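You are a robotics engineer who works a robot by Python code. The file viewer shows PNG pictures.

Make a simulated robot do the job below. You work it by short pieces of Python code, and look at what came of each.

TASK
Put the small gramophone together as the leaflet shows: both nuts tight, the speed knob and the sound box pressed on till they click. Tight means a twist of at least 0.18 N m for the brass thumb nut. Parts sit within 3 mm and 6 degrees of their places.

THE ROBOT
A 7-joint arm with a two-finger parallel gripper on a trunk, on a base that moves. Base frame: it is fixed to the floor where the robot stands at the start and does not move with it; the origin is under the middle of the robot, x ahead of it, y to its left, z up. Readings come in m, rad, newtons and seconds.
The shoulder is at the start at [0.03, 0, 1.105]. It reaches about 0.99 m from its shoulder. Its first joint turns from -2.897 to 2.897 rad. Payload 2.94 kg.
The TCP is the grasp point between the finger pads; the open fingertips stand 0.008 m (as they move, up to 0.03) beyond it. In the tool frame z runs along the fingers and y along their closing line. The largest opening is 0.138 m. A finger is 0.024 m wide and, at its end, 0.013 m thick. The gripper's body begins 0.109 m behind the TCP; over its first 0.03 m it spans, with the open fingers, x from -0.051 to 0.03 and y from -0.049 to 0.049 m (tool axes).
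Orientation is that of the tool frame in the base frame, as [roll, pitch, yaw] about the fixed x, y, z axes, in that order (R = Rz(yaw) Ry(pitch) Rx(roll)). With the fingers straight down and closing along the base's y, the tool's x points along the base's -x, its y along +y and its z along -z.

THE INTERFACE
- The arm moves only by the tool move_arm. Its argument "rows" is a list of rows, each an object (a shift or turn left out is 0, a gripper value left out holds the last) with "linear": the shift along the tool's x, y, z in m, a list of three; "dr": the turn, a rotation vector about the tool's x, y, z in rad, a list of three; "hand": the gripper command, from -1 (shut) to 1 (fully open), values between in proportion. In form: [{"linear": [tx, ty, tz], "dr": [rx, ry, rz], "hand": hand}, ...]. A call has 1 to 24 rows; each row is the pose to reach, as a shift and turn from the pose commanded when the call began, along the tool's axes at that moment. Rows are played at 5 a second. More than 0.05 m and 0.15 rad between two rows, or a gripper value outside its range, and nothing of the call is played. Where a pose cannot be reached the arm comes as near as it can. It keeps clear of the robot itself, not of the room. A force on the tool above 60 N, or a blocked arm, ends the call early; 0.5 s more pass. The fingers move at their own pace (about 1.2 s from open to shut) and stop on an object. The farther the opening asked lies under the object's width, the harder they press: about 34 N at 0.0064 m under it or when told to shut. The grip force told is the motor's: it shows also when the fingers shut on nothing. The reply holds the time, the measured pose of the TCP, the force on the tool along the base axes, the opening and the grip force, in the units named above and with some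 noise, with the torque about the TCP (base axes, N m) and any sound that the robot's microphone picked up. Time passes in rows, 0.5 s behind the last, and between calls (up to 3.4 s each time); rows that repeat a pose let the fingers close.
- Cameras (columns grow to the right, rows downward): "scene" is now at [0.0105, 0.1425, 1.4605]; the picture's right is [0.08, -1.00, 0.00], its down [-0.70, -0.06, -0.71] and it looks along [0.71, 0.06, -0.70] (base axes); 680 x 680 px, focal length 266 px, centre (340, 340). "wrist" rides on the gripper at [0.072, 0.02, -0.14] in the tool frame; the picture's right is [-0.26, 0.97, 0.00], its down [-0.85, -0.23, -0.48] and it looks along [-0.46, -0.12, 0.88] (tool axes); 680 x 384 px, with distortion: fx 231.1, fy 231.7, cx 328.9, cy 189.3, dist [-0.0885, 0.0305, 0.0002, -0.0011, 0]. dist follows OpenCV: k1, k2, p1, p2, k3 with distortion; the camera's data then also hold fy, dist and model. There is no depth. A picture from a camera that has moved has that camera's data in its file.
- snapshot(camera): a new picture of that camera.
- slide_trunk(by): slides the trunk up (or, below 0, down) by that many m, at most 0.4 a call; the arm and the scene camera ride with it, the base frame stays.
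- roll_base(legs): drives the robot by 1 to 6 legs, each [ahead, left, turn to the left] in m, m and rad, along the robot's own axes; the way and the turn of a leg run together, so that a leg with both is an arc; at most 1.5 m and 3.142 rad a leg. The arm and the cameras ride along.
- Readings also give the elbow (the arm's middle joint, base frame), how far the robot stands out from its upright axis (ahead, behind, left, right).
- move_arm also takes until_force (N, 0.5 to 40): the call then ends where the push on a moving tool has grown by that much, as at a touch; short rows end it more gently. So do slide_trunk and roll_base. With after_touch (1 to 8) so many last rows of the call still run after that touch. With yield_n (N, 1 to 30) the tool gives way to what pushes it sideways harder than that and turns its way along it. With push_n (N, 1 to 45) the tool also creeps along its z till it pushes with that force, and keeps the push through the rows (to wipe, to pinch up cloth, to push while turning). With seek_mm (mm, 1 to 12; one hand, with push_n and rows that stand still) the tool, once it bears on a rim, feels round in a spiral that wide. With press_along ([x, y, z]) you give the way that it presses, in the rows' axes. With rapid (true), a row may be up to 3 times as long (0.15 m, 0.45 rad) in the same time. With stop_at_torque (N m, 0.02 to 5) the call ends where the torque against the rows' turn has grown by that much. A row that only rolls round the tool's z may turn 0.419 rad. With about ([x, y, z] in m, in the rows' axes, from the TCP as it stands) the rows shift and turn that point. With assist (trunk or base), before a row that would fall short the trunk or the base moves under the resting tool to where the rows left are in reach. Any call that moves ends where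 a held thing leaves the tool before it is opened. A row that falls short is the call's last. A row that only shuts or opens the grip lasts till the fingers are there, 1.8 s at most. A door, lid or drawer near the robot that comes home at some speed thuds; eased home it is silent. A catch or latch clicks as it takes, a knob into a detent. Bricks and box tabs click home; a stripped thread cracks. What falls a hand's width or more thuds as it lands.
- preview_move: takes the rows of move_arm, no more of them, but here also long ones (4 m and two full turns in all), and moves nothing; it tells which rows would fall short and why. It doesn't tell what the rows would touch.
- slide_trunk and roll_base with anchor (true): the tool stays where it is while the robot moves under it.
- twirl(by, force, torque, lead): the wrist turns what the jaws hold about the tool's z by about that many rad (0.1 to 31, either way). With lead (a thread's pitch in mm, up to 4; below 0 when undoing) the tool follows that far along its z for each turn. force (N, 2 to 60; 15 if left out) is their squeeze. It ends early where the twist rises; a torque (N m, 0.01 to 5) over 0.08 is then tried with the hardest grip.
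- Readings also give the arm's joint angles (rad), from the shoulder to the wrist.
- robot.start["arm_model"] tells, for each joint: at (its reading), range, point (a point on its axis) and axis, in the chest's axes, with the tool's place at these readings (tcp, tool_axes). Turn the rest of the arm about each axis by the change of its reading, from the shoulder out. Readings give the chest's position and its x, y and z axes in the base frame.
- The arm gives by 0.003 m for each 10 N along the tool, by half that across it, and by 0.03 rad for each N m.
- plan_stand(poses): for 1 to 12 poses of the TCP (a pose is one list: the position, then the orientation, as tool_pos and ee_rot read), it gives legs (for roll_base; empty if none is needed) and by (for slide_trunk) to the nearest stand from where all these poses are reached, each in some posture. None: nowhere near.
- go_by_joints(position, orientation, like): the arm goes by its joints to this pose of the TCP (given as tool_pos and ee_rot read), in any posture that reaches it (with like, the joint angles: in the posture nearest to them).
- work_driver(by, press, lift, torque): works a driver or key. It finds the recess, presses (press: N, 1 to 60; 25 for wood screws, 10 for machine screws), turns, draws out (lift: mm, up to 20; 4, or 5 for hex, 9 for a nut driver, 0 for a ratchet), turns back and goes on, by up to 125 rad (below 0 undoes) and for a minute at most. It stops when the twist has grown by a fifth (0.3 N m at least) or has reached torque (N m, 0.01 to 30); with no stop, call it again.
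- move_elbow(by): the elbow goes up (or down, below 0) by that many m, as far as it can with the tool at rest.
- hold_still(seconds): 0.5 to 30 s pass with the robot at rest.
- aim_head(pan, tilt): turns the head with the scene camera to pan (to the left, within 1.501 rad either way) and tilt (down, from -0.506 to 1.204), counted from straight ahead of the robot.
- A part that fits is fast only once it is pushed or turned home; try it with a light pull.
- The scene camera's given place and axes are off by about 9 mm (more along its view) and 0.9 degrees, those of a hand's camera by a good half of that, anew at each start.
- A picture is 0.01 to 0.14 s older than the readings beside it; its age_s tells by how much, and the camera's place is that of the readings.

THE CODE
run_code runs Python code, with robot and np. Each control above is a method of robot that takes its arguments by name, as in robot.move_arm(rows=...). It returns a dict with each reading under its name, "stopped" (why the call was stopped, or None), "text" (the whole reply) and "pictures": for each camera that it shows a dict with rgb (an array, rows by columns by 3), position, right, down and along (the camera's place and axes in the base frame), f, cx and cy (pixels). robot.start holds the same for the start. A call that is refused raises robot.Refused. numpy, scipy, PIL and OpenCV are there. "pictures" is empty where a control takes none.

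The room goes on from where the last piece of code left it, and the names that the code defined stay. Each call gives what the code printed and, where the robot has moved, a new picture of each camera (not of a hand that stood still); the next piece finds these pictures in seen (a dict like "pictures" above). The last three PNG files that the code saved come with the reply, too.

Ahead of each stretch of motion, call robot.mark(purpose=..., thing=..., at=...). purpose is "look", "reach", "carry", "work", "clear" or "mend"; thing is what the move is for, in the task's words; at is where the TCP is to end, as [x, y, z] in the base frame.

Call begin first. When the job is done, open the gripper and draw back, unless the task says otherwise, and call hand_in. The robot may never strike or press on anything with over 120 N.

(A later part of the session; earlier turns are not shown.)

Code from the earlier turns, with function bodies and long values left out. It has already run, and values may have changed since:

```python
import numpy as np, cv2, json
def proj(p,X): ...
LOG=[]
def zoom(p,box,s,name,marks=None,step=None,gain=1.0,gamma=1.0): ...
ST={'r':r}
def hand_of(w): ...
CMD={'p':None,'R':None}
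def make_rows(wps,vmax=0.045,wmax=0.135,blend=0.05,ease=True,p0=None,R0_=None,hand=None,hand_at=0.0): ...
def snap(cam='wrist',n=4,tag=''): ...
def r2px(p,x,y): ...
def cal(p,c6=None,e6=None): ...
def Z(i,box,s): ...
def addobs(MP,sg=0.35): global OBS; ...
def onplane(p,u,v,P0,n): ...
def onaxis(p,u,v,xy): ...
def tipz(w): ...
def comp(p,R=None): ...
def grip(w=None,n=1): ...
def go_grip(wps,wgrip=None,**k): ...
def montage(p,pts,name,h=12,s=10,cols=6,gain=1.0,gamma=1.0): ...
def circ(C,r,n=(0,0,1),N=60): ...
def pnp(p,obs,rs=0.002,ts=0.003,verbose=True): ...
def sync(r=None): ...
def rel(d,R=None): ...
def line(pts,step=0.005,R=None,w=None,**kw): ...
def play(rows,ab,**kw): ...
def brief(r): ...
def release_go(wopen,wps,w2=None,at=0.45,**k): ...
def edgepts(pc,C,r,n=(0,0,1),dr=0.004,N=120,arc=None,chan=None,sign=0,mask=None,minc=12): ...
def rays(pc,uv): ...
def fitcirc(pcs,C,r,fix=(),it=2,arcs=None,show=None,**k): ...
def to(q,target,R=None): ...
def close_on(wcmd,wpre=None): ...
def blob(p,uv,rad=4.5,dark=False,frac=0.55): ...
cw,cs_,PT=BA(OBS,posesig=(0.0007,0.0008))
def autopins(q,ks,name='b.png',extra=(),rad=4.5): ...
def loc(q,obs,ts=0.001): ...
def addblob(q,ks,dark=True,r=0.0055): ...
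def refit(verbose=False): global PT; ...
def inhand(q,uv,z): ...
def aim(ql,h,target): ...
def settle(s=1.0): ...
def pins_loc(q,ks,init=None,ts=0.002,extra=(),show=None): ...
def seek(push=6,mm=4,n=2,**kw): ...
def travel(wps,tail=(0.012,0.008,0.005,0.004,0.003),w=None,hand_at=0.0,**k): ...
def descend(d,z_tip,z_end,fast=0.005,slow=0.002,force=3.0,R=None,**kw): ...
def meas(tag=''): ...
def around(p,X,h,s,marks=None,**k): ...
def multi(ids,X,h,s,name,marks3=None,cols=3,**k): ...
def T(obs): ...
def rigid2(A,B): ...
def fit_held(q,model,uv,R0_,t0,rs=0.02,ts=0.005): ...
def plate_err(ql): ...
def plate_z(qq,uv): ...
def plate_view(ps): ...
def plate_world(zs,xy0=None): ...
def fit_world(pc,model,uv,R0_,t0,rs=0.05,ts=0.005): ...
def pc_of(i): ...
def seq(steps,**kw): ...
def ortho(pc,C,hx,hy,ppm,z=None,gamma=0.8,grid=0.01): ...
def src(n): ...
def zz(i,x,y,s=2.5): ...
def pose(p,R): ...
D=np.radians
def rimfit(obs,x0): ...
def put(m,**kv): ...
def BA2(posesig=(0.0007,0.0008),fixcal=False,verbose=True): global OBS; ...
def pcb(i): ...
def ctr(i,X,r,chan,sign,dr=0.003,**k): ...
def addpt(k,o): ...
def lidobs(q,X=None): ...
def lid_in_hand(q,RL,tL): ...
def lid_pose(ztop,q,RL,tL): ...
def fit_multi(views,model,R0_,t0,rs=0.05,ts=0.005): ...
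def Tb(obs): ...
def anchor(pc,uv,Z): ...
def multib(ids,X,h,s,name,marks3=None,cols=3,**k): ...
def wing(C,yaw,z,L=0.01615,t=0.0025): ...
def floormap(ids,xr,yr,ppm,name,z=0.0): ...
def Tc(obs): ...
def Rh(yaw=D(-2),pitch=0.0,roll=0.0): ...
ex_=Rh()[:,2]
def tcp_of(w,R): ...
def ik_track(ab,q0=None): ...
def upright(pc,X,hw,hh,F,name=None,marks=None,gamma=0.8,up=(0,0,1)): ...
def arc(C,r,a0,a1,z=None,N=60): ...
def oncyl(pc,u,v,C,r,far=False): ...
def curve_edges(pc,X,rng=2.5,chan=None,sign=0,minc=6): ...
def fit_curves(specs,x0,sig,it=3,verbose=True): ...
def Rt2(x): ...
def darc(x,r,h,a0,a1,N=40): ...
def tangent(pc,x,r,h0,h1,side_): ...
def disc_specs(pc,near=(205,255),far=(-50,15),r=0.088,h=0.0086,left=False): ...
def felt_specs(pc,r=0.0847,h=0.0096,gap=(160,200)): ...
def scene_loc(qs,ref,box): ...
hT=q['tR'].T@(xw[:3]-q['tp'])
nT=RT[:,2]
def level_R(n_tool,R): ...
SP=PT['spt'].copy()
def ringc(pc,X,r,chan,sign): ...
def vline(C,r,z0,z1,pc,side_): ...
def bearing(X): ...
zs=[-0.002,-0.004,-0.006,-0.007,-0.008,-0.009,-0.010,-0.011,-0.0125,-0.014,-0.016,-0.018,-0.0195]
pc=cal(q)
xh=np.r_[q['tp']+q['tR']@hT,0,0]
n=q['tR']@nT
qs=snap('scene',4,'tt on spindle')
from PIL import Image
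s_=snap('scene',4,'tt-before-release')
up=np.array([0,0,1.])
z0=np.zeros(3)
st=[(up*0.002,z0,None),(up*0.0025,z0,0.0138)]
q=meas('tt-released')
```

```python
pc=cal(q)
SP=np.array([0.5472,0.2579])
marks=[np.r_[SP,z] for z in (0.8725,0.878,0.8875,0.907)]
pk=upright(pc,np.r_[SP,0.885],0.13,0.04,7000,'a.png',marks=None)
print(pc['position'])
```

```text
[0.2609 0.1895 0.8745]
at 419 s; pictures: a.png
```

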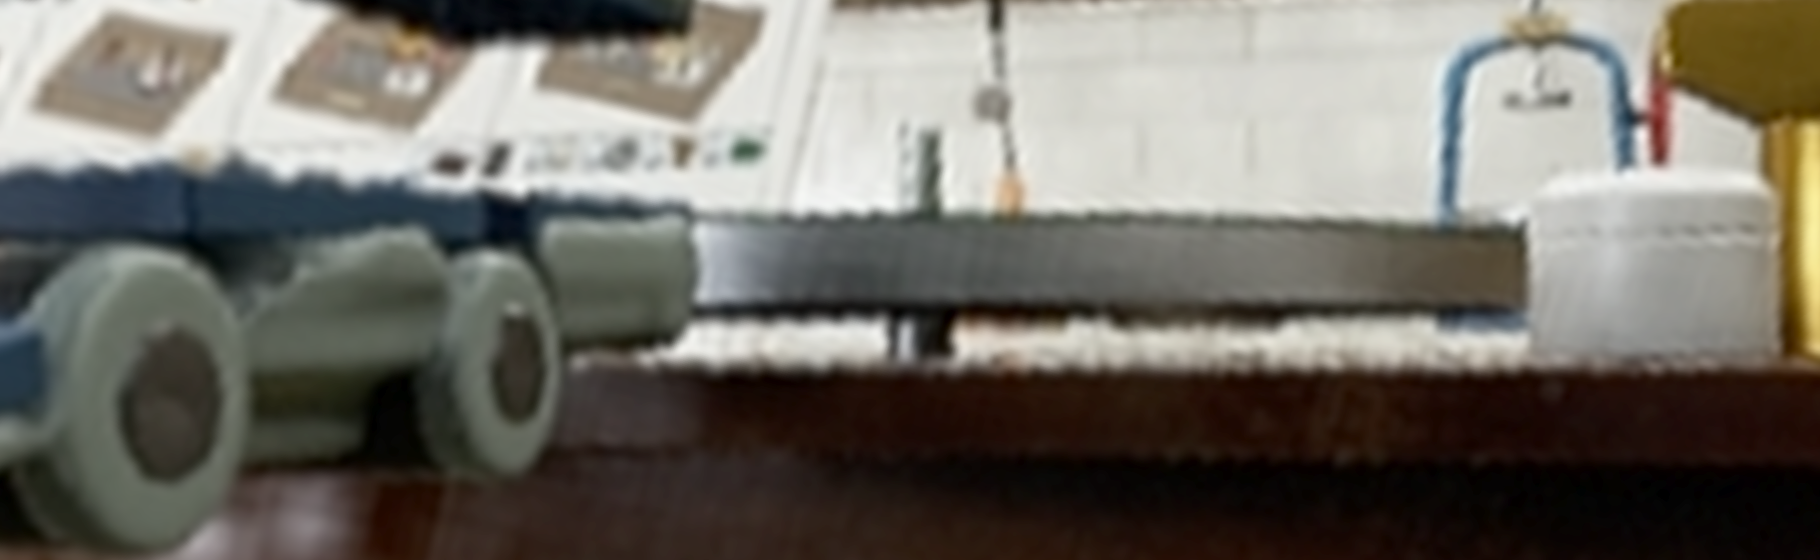

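```python
REC=np.array(PT['rec']);rr=0.087
Rr=Rh(D(-2))
pre=np.r_[(REC-ex_*(rr+0.042))[:2],0.8055]
print(pre)
wps=[(np.array([0.385,0.17,0.890]),Rh(D(-2),D(4))),(np.array([0.378,-0.15,0.835]),Rh(D(-2),D(4))),(pre,Rr)]
rows,ab=make_rows(wps,vmax=0.049,hand=hand_of(0.010))
print(len(rows))
pv=robot.preview_move(rows=rows);print(pv['text'])
print(np.round(ik_track(ab)[::2],3))
```

```text
[ 0.3783 -0.2458  0.8055]
13
every row is in reach
[[-0.012  1.391  0.794  2.037  0.18  -1.944 -2.299  0.   ]
 [ 0.164  1.321  0.733  2.243  0.129 -1.922 -2.228  0.   ]
 [ 0.32   1.276  0.558  2.339 -0.048 -1.887 -2.123  0.   ]
 [ 0.46   1.237  0.362  2.352 -0.257 -1.821 -2.009  0.   ]
 [ 0.585  1.215  0.182  2.284 -0.461 -1.741 -1.879  0.   ]
 [ 0.693  1.271  0.042  2.108 -0.639 -1.705 -1.744  0.   ]
 [ 0.744  1.326 -0.007  1.982 -0.707 -1.702 -1.673  0.   ]]
at 419 s; pictures: scene, wrist
```

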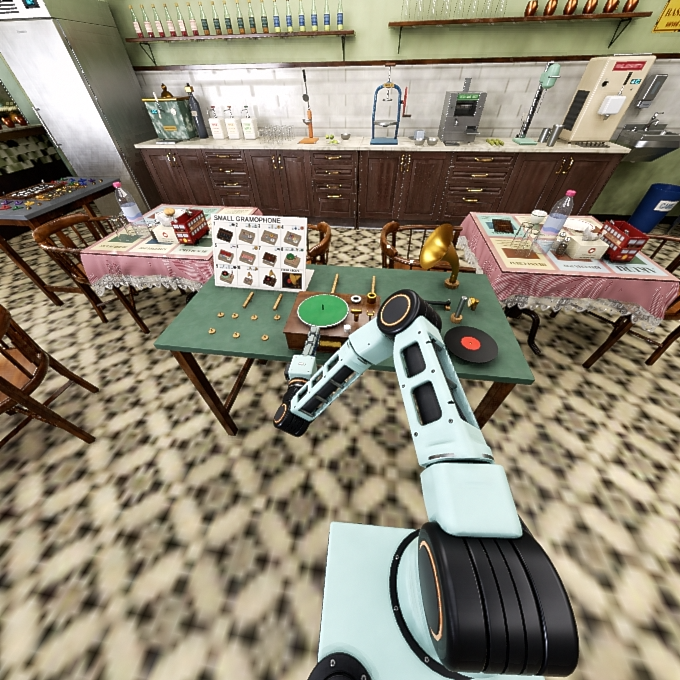

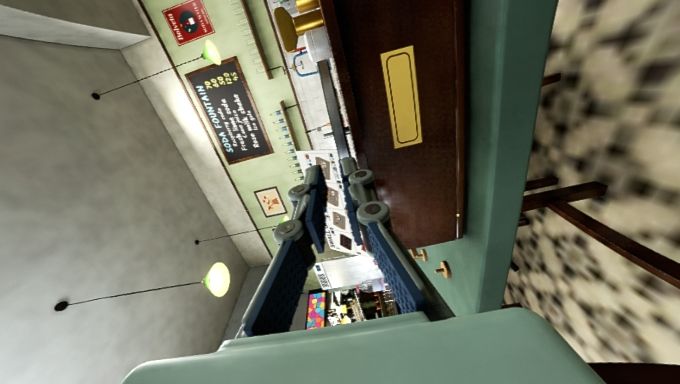

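```python
robot.mark(purpose="reach",thing="record",at=pre.tolist())
r=play(rows,ab)
q=meas('rec-pre');pc=cal(q);print(q['id'],pc['position'])
pk=upright(pc,np.r_[REC[:2]-[0.04,0],0.80],0.11,0.045,8000,'a.png')
```

```text
tool_pos=[0.3771, -0.2467, 0.8034] | ee_rot=[-1.571, 0.001, -1.606] | ft_force=[0.8, -0.5, -0.7] | torque=[0.02, -0.02, -0.01] | gripper_width=0.0101 | grip_force=0.0 | joint angles=[0.73, 1.333, -0.024, 1.977, -0.7, -1.717, -1.658]
pic 117 at [ 0.378  -0.2464  0.8044] | minus old cmd: pic [ 0.9 -0.4 -1.9] read [-1.2 -0.9 -2.1] fk [-0.9 -1.7 -0.9] rot [1.9 1.  1.8] tilt [999.5 -33.1]
117 [ 0.2336 -0.3192  0.7863]
at 423 s; pictures: scene, wrist, a.png
```

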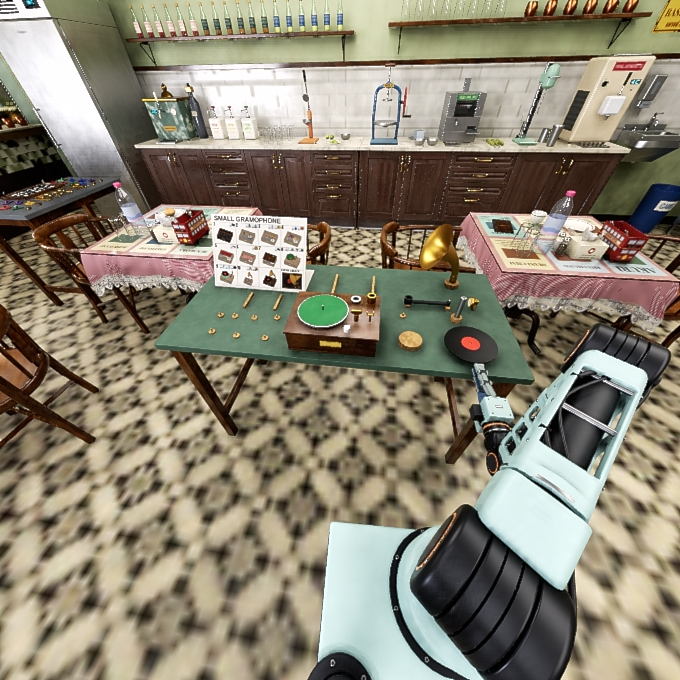

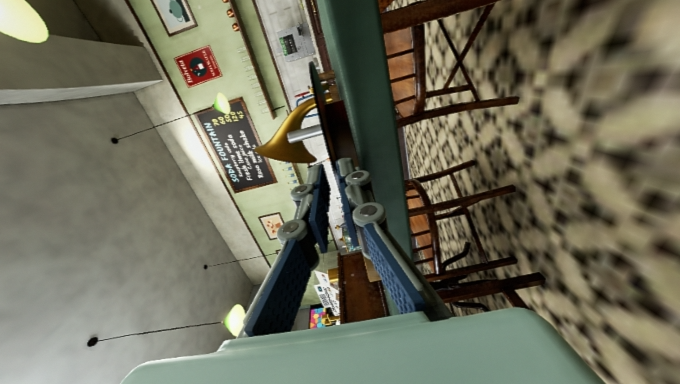

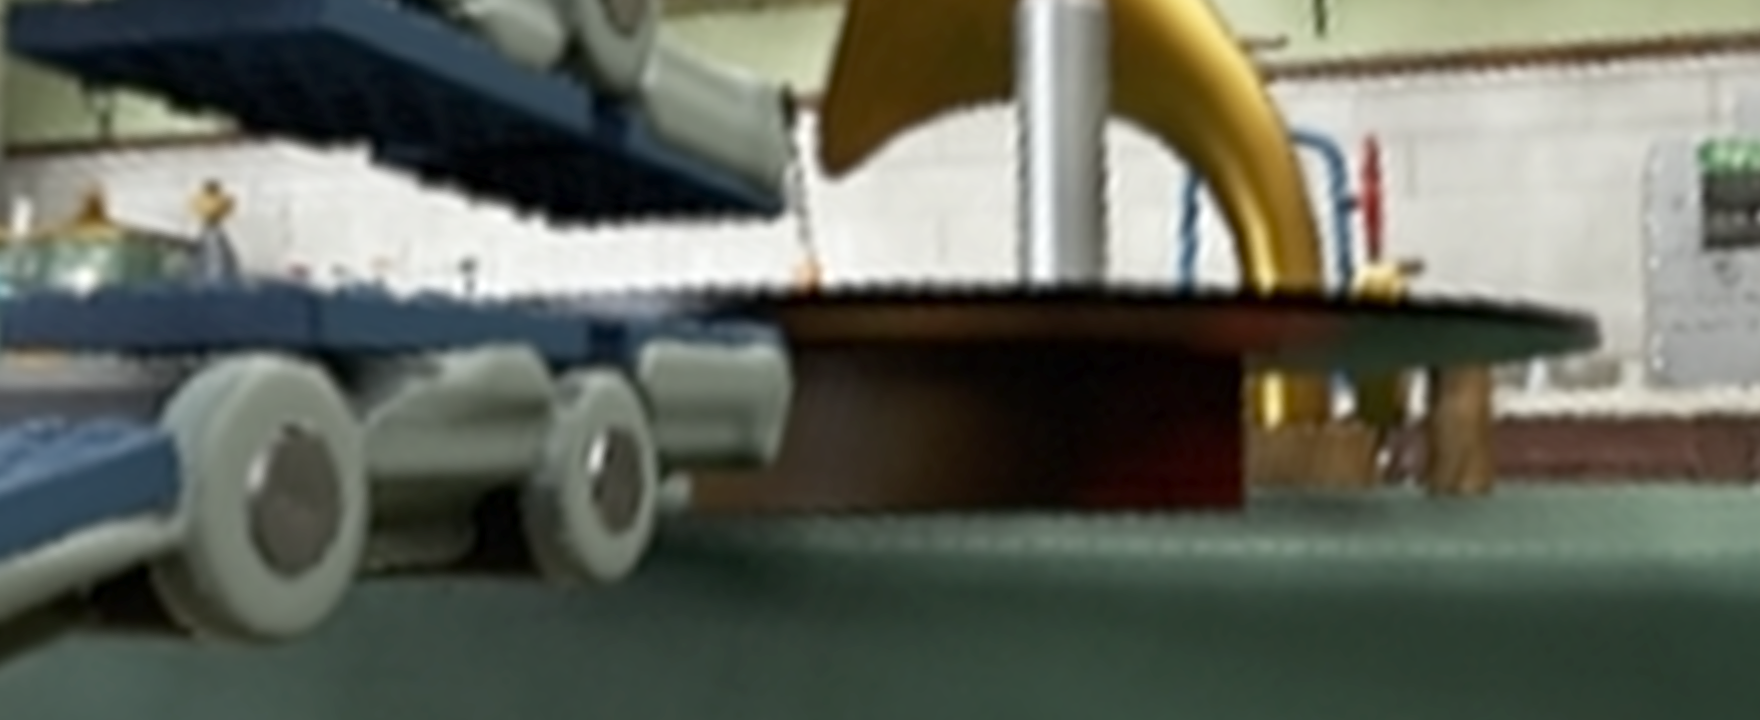

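```python
s_=snap('scene',6,'rec-pre');print(len(LOG)-1)
mk=[circ(np.r_[REC[:2],0.8056],0.087),circ(np.r_[REC[:2],0.802],0.087),circ(np.r_[REC[:2],0.780],0.04)]
tp,tR=q['tp'],q['tR']
# pad corners
for sx in (-0.012,0.012):
    for sy in (-0.005,0.005): mk.append(tp+tR@np.array([sx,sy,0.030]))
pk=upright(pc,np.r_[REC[:2]-[0.04,0],0.80],0.11,0.03,8000,'a.png',marks=mk)
pk2=upright(pc,np.r_[REC[:2]-[0.087,0],0.803],0.035,0.015,24000,'b.png',gamma=0.55)
```

```text
118
at 423 s; pictures: a.png, b.png
```

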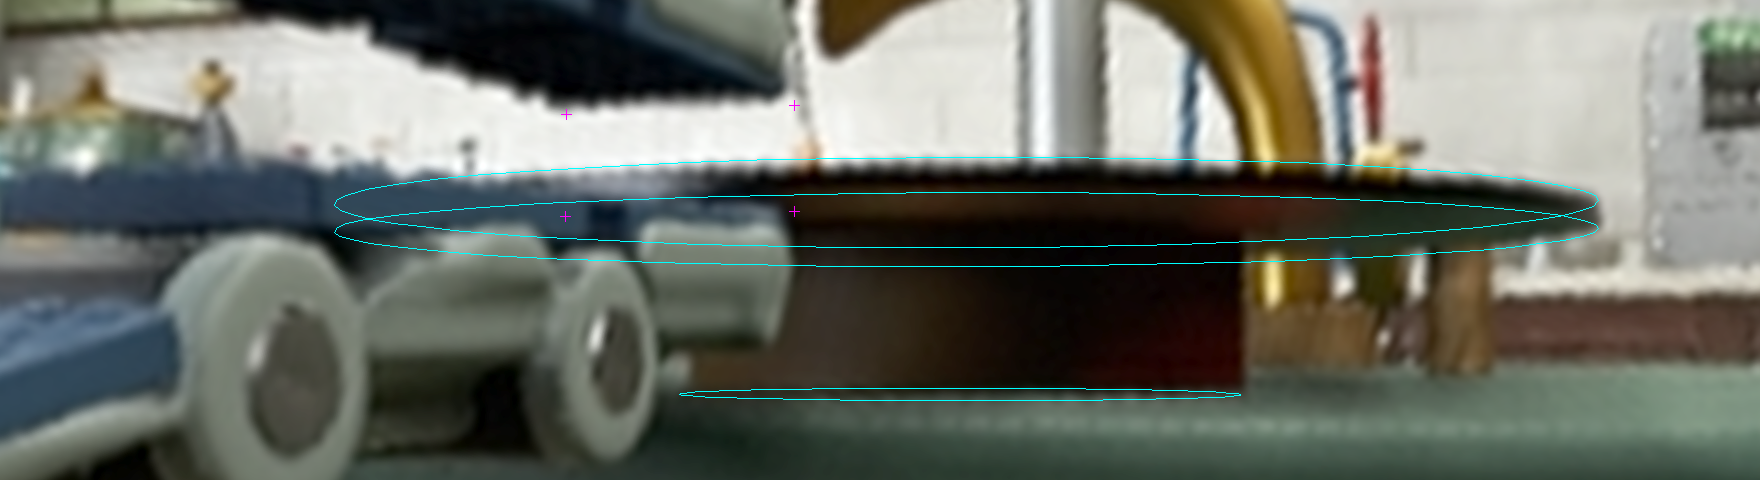

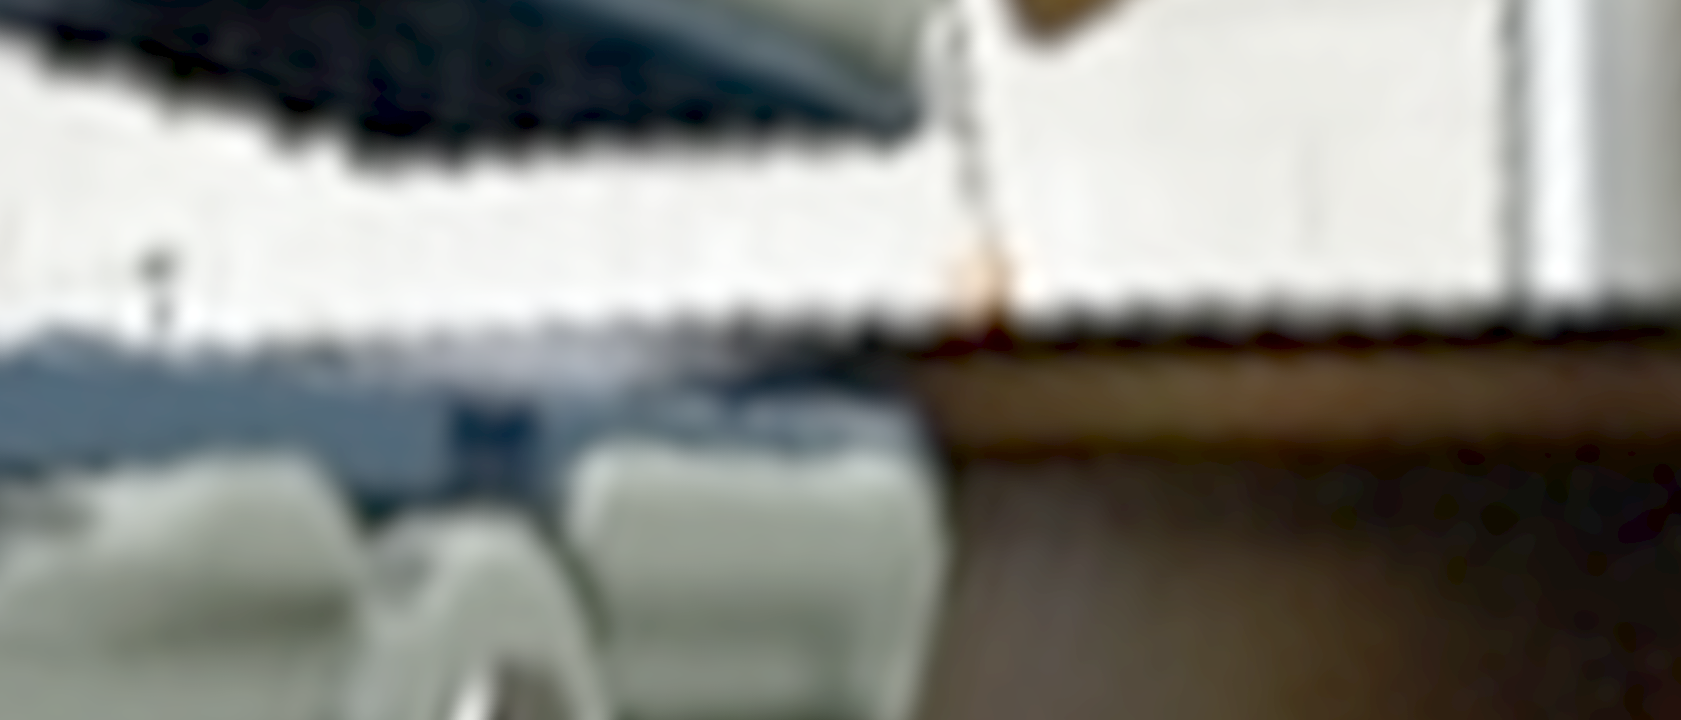

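```python
robot.mark(purpose="reach",thing="record",at=(CMD['p']+ex_*0.031+up*0.0007).tolist())
r=line([ex_*0.031+up*0.0007],step=0.005,until_force=3.0)
if not r['stopped']:
    r=close_on(0.0)
q=meas('rec-grip');pc=cal(q)
pk=upright(pc,np.r_[REC[:2]-[0.04,0],0.80],0.11,0.03,8000,'a.png',marks=mk[:3])
```

```text
tool_pos=[0.4085, -0.2453, 0.8058] | ee_rot=[-1.571, 0.001, -1.607] | ft_force=[-0.1, 0.7, -0.2] | torque=[0.01, 0.02, 0.02] | gripper_width=0.0101 | grip_force=0.1 | joint angles=[0.7, 1.325, 0.005, 1.916, -0.656, -1.648, -1.634]
tool_pos=[0.4086, -0.2451, 0.8055] | ee_rot=[-1.573, 0.001, -1.607] | ft_force=[0.0, -0.1, 0.2] | torque=[-0.01, 0.08, 0.02] | gripper_width=0.0028 | grip_force=31.0 | joint angles=[0.7, 1.325, 0.005, 1.918, -0.656, -1.646, -1.632]
   >> mean force: [-0.07, 0.2, -0.04]
pic 119 at [ 0.4092 -0.2467  0.8054] | minus old cmd: pic [1.2 0.3 0.9] read [-0.4  2.4  0.4] fk [-0.2  0.9  0.1] rot [-0.9  2.9 -0.3] tilt [999.4 -34.7]
at 425 s; pictures: scene, wrist, a.png
```

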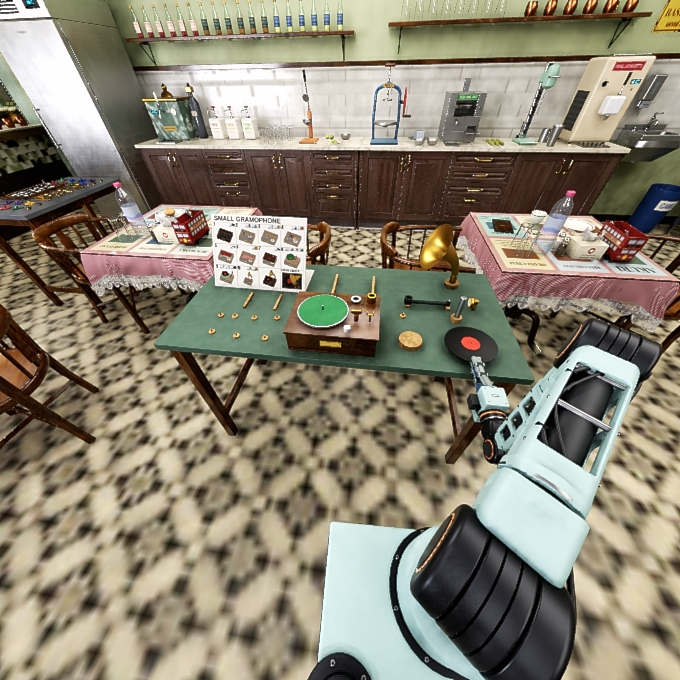

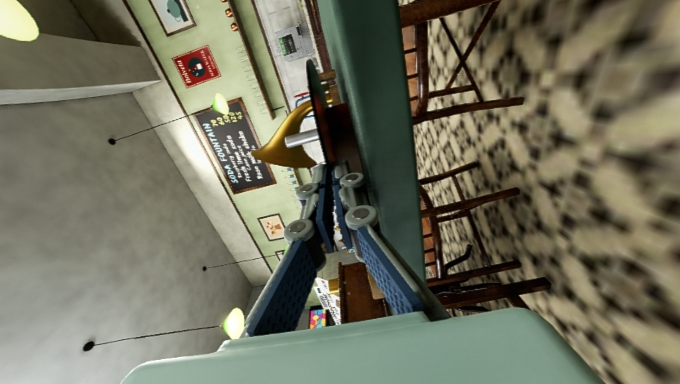

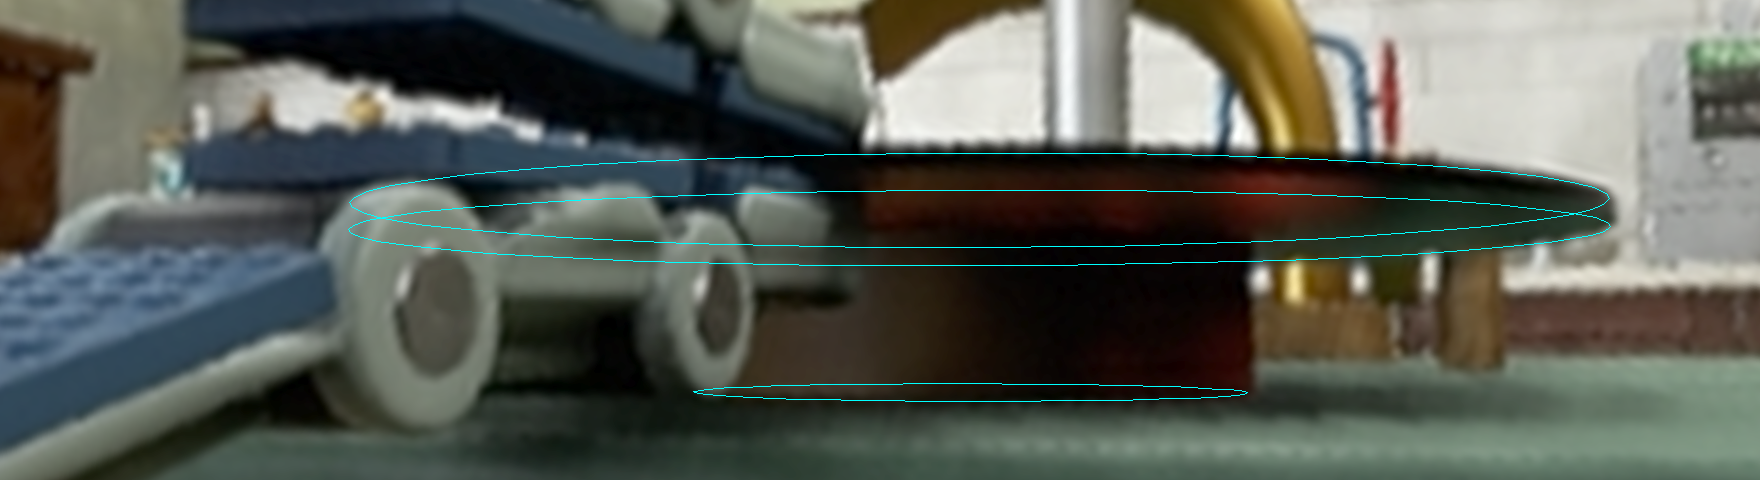

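```python
h_rec=q['tR'].T@(np.r_[REC[:2],0.8054]-q['tp']);print('in hand',h_rec)
Rr=Rh(D(-2))
tgt=np.r_[(np.r_[SP,0]-Rr@h_rec)[:2],0.9165];print(tgt)
p0=CMD['p'].copy()
wps=[(p0+[0.002,0,0.10],Rr,0.06),(np.array([0.425,-0.05,0.955]),Rr,0.08),(np.r_[tgt[0],tgt[1]-0.01,0.952],Rr,0.04),(tgt,Rr)]
rows,ab=make_rows(wps[:-1]+[(tgt+[0,0,0.012],Rr)],vmax=0.049)
print(len(rows),robot.preview_move(rows=rows)['text'])
print(np.round(np.array([a_[0] for a_ in ab]),3))
```

```text
in hand [ 0.0002 -0.0003  0.0981]
[0.4492 0.2615 0.9165]
15 every row is in reach
[[ 0.41  -0.247  0.824]
 [ 0.41  -0.247  0.861]
 [ 0.412 -0.227  0.902]
 [ 0.415 -0.186  0.921]
 [ 0.419 -0.141  0.932]
 [ 0.422 -0.096  0.943]
 [ 0.425 -0.05   0.95 ]
 [ 0.429 -0.004  0.954]
 [ 0.432  0.042  0.954]
 [ 0.436  0.088  0.954]
 [ 0.44   0.134  0.953]
 [ 0.443  0.18   0.953]
 [ 0.447  0.226  0.952]
 [ 0.449  0.255  0.943]
 [ 0.449  0.261  0.928]]
at 425 s; pictures: scene, wrist
```

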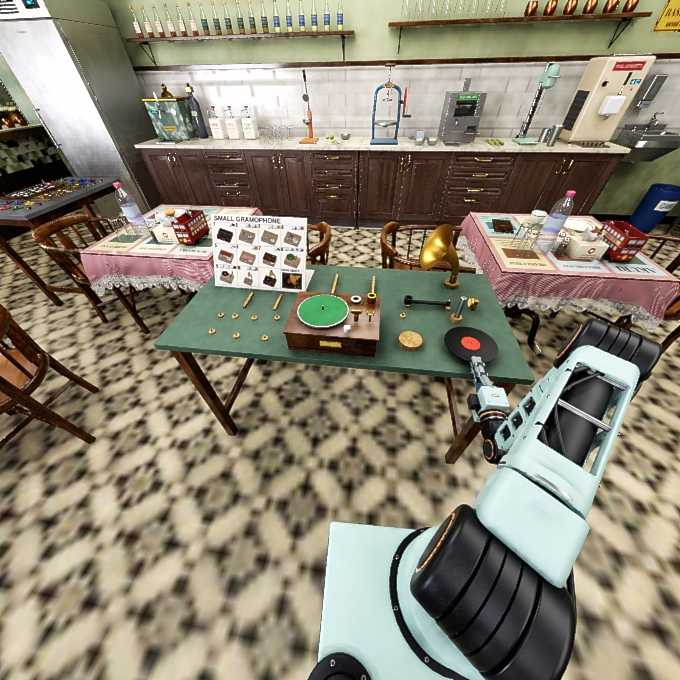

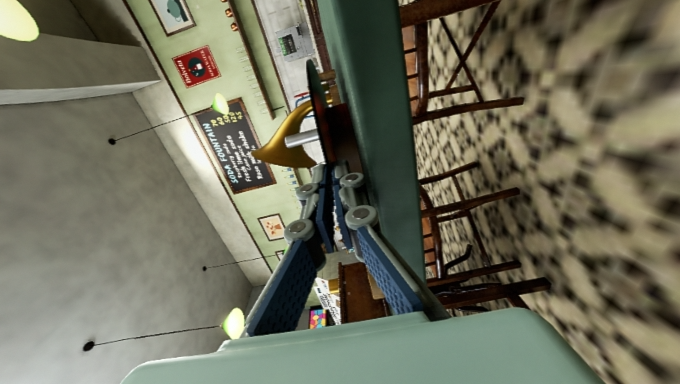

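```python
robot.mark(purpose="carry",thing="record",at=[tgt[0],tgt[1],0.9025])
r=travel(wps,tail=(0.005,0.004,0.003),vmax=0.045)
q=meas('rec-hover');pc=cal(q)
s_=snap('scene',6,'rec-hover');sid=len(LOG)-1;print(q['id'],sid)
Ch=q['tp']+q['tR']@h_rec;print('centre',Ch)
mk=[circ(Ch+[0,0,0.0014],0.087),circ(Ch-[0,0,0.0014],0.087),circ(Ch-[0,0,0.0014],0.004),np.r_[SP,0.907]]
pk=upright(pc,np.r_[SP,0.905],0.11,0.03,8000,'a.png',marks=mk)
pk2=upright(pc,np.r_[SP,0.91],0.04,0.015,20000,'b.png',gamma=0.6)
```

```text
tool_pos=[0.4497, 0.2624, 0.9183] | ee_rot=[-1.567, 0.003, -1.6] | ft_force=[0.5, -0.4, -1.0] | torque=[-0.03, 0.11, 0.02] | gripper_width=0.0028 | grip_force=31.0 | joint angles=[-0.134, 1.234, 0.668, 1.92, 0.349, -1.754, -2.173]
pic 120 at [0.4497 0.2616 0.9172] | minus old cmd: pic [ 1.8 -0.1  1.2] read [0.5 0.9 1.8] fk [ 0.1 -0.2  0.4] rot [-0.1 -2.1  5.2] tilt [999.6 -29.7]
120 121
centre [0.5477 0.2586 0.9177]
at 430 s; pictures: scene, wrist, a.png, b.png
```

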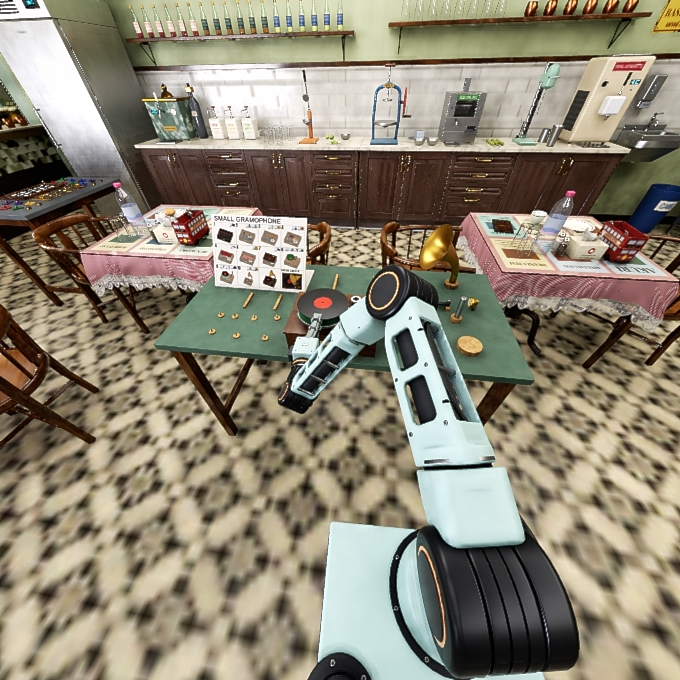

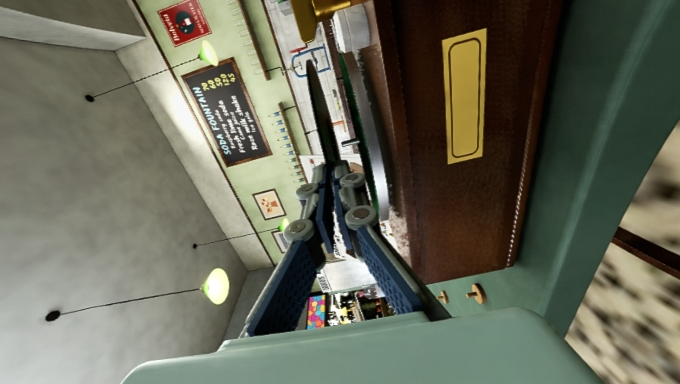

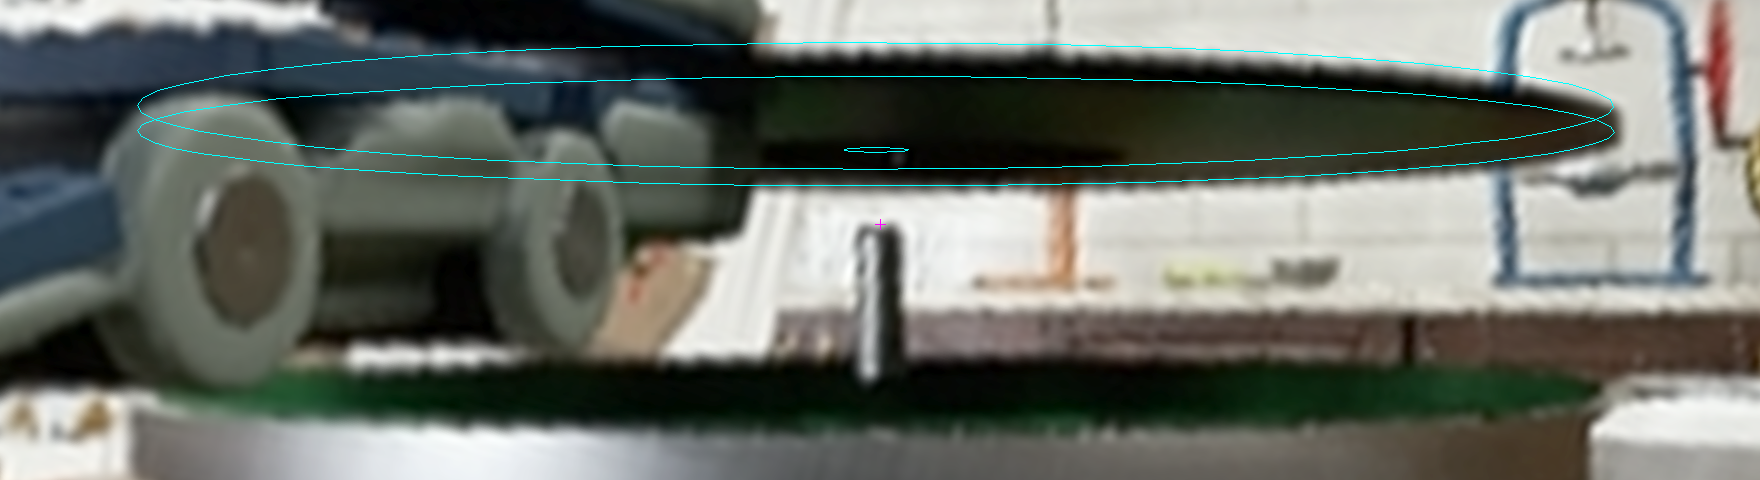

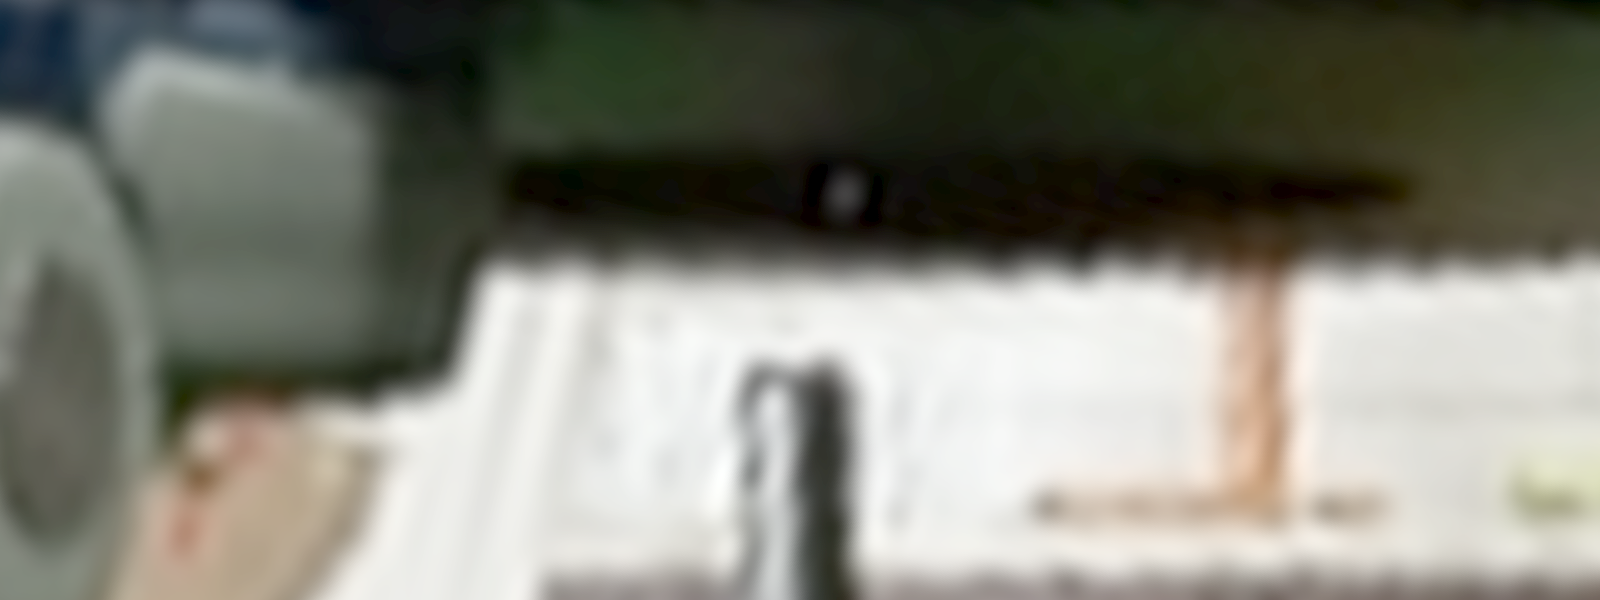

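```python
pa=cal(LOG[118]);pb=cal(LOG[sid])
print(pa['position'],pb['position'])
xa=fitcirc([pa],np.r_[SP,0.8875],0.0847,fix='z',chan=[-1,2,-1],sign=-1,dr=0.005,show='a.png')
xb=fitcirc([pb],np.r_[Ch[:2],0.9182],0.030,fix='z',chan=[2,-1,-1],sign=-1,dr=0.006,show='b.png')
xc=fitcirc([pa],np.r_[REC[:2],0.805],0.030,fix='z',chan=[2,-1,-1],sign=-1,dr=0.006)
print((xb-xa)[:2]*1e3)
```

```text
[-0.1619  0.1226  1.4632] [-0.1618  0.1226  1.4642]
circle [0.5477 0.2578 0.8875 0.0842] n [120] mad mm 0.06
circle [0.5477 0.2567 0.9182 0.0305] n [120] mad mm 0.1
circle [ 0.5068 -0.2509  0.805   0.031 ] n [120] mad mm 0.11
[ 0.002  -1.0902]
at 430 s; pictures: a.png, b.png
```

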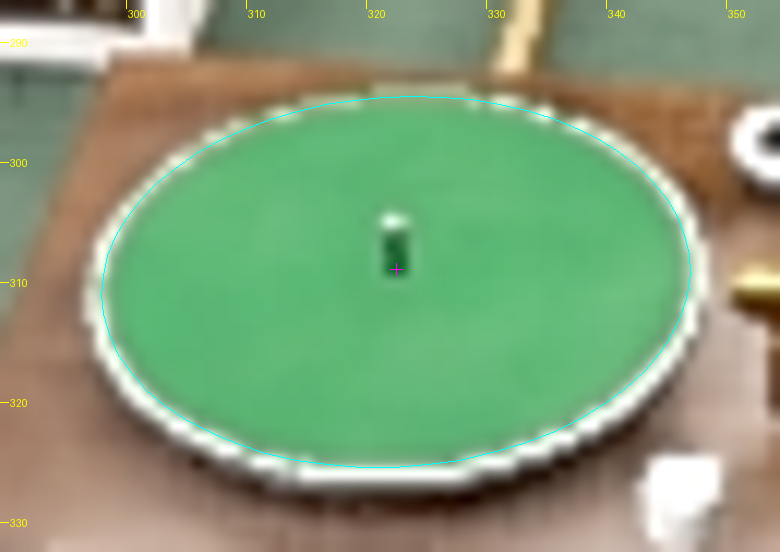

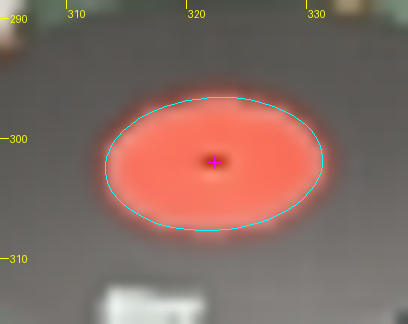

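```python
r=descend([0,0.0005],z_tip=0.9085,z_end=0.9028,fast=0.003,slow=0.0015,force=2.0)
q=meas('rec-on');pc=cal(q)
s_=snap('scene',6,'rec-on');sid=len(LOG)-1;print(q['id'],sid)
pk=upright(pc,np.r_[SP,0.895],0.11,0.03,8000,'a.png')
pb=cal(LOG[sid]);uv=proj(pb,np.r_[SP,0.905])[0]
zoom(pb,(uv[0]-32,uv[1]-22,uv[0]+32,uv[1]+26),14,'b.png')
```

```text
tool_pos=[0.4491, 0.2626, 0.9016] | ee_rot=[-1.57, 0.003, -1.602] | ft_force=[0.6, 0.1, 0.3] | torque=[0.04, 0.07, -0.01] | gripper_width=0.0028 | grip_force=31.1 | joint angles=[-0.14, 1.281, 0.663, 1.894, 0.326, -1.768, -2.173]
pic 122 at [0.4496 0.2622 0.9029] | minus old cmd: pic [ 0.7 -0.8  0.2] read [-0.6  0.5 -1.2] fk [-0.5  0.9  1.3] rot [ 1.6 -1.7  1.8] tilt [999.5 -31.6]
122 123
at 432 s; pictures: scene, wrist, a.png, b.png
```

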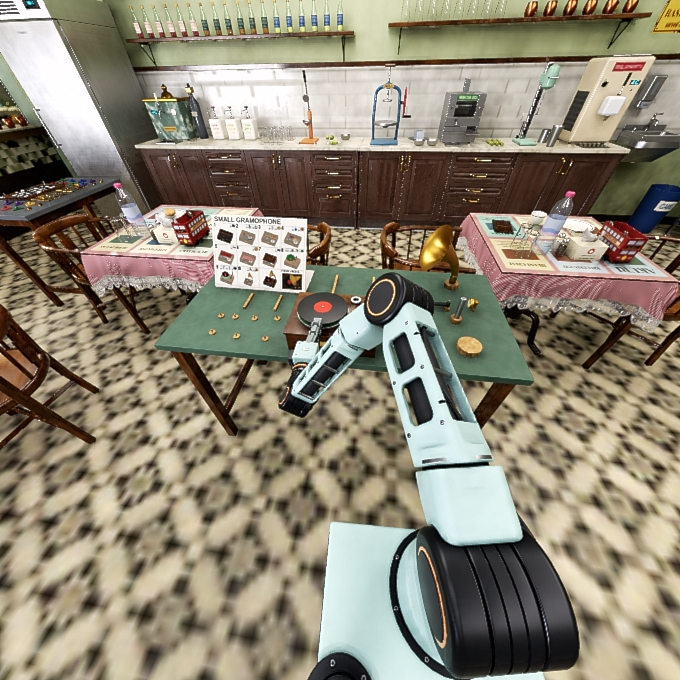

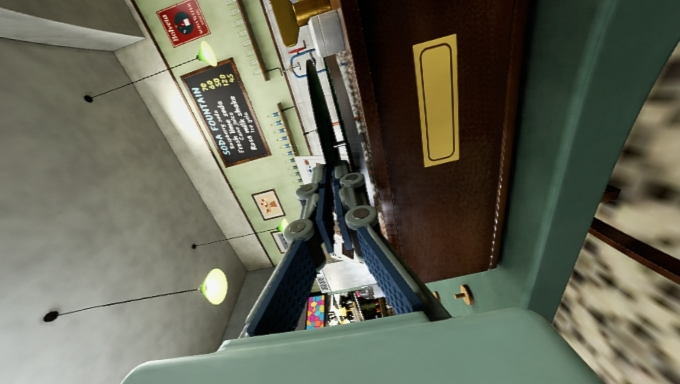

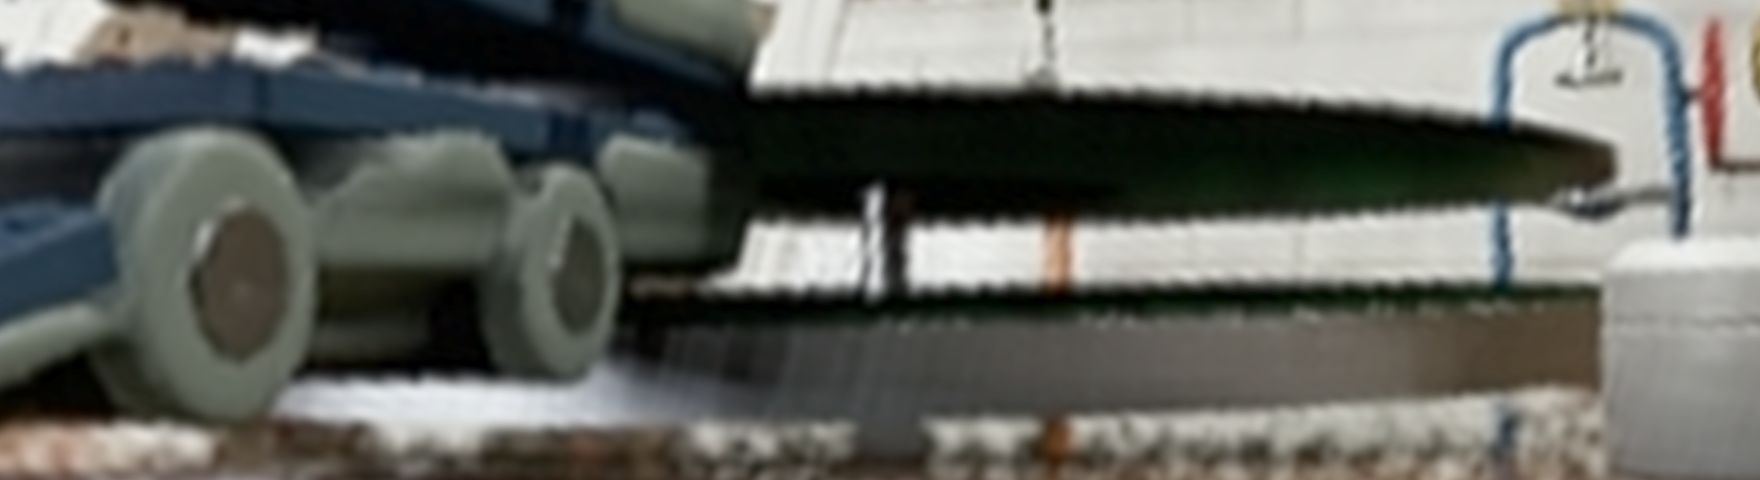

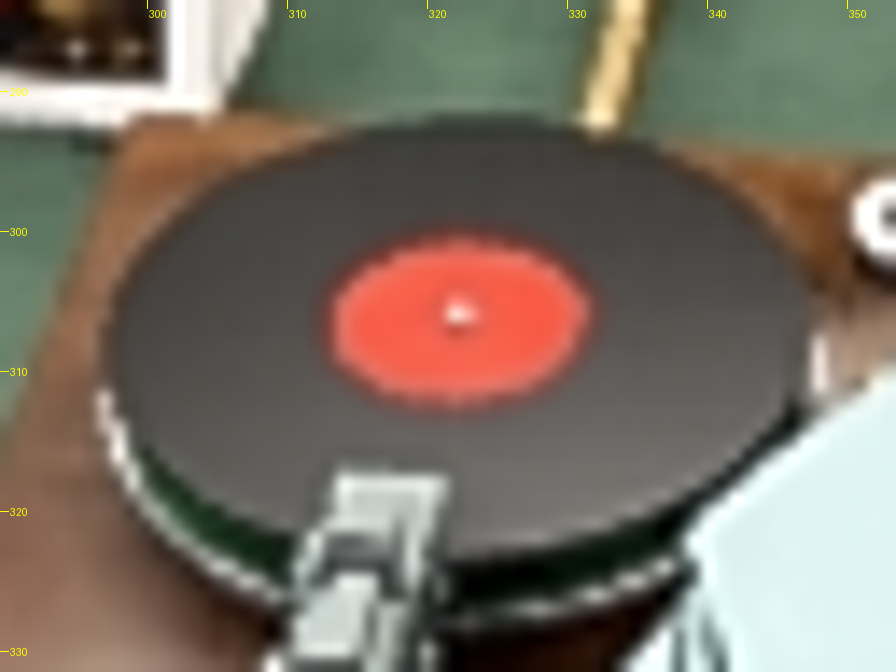

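```python
robot.mark(purpose="clear",thing="record",at=(CMD['p']-ex_*0.042+up*0.0015).tolist())
st=[(up*0.0013,z0,None),(up*0.0016,z0,0.0078)]
for d in (0.003,0.007,0.011,0.015,0.019,0.023,0.030,0.042): st.append((up*0.0016-ex_*d,z0,0.0078))
r=seq(st,until_force=8)
q=meas('rec-released');pc=cal(q)
s_=snap('scene',6,'rec-released');sid=len(LOG)-1;print(q['id'],sid)
pk=upright(pc,np.r_[SP,0.89],0.11,0.03,8000,'a.png')
pb=cal(LOG[sid]);uv=proj(pb,np.r_[SP,0.89])[0]
zoom(pb,(uv[0]-32,uv[1]-22,uv[0]+32,uv[1]+26),14,'b.png')
```

```text
tool_pos=[0.4096, 0.2635, 0.904] | ee_rot=[-1.568, 0.003, -1.612] | ft_force=[0.1, -0.4, 0.0] | torque=[0.02, 0.02, 0.0] | gripper_width=0.0077 | grip_force=0.0 | joint angles=[-0.166, 1.276, 0.688, 1.988, 0.37, -1.88, -2.154]
pic 124 at [0.4087 0.2639 0.9044] | minus old cmd: pic [2.3 0.5 0.4] read [ 2.  -0.2 -0.5] fk [ 0.9  0.8 -0.1] rot [ 1.8  0.4 -6.7] tilt [999.2 -39.5]
124 125
at 435 s; pictures: scene, wrist, a.png, b.png
```

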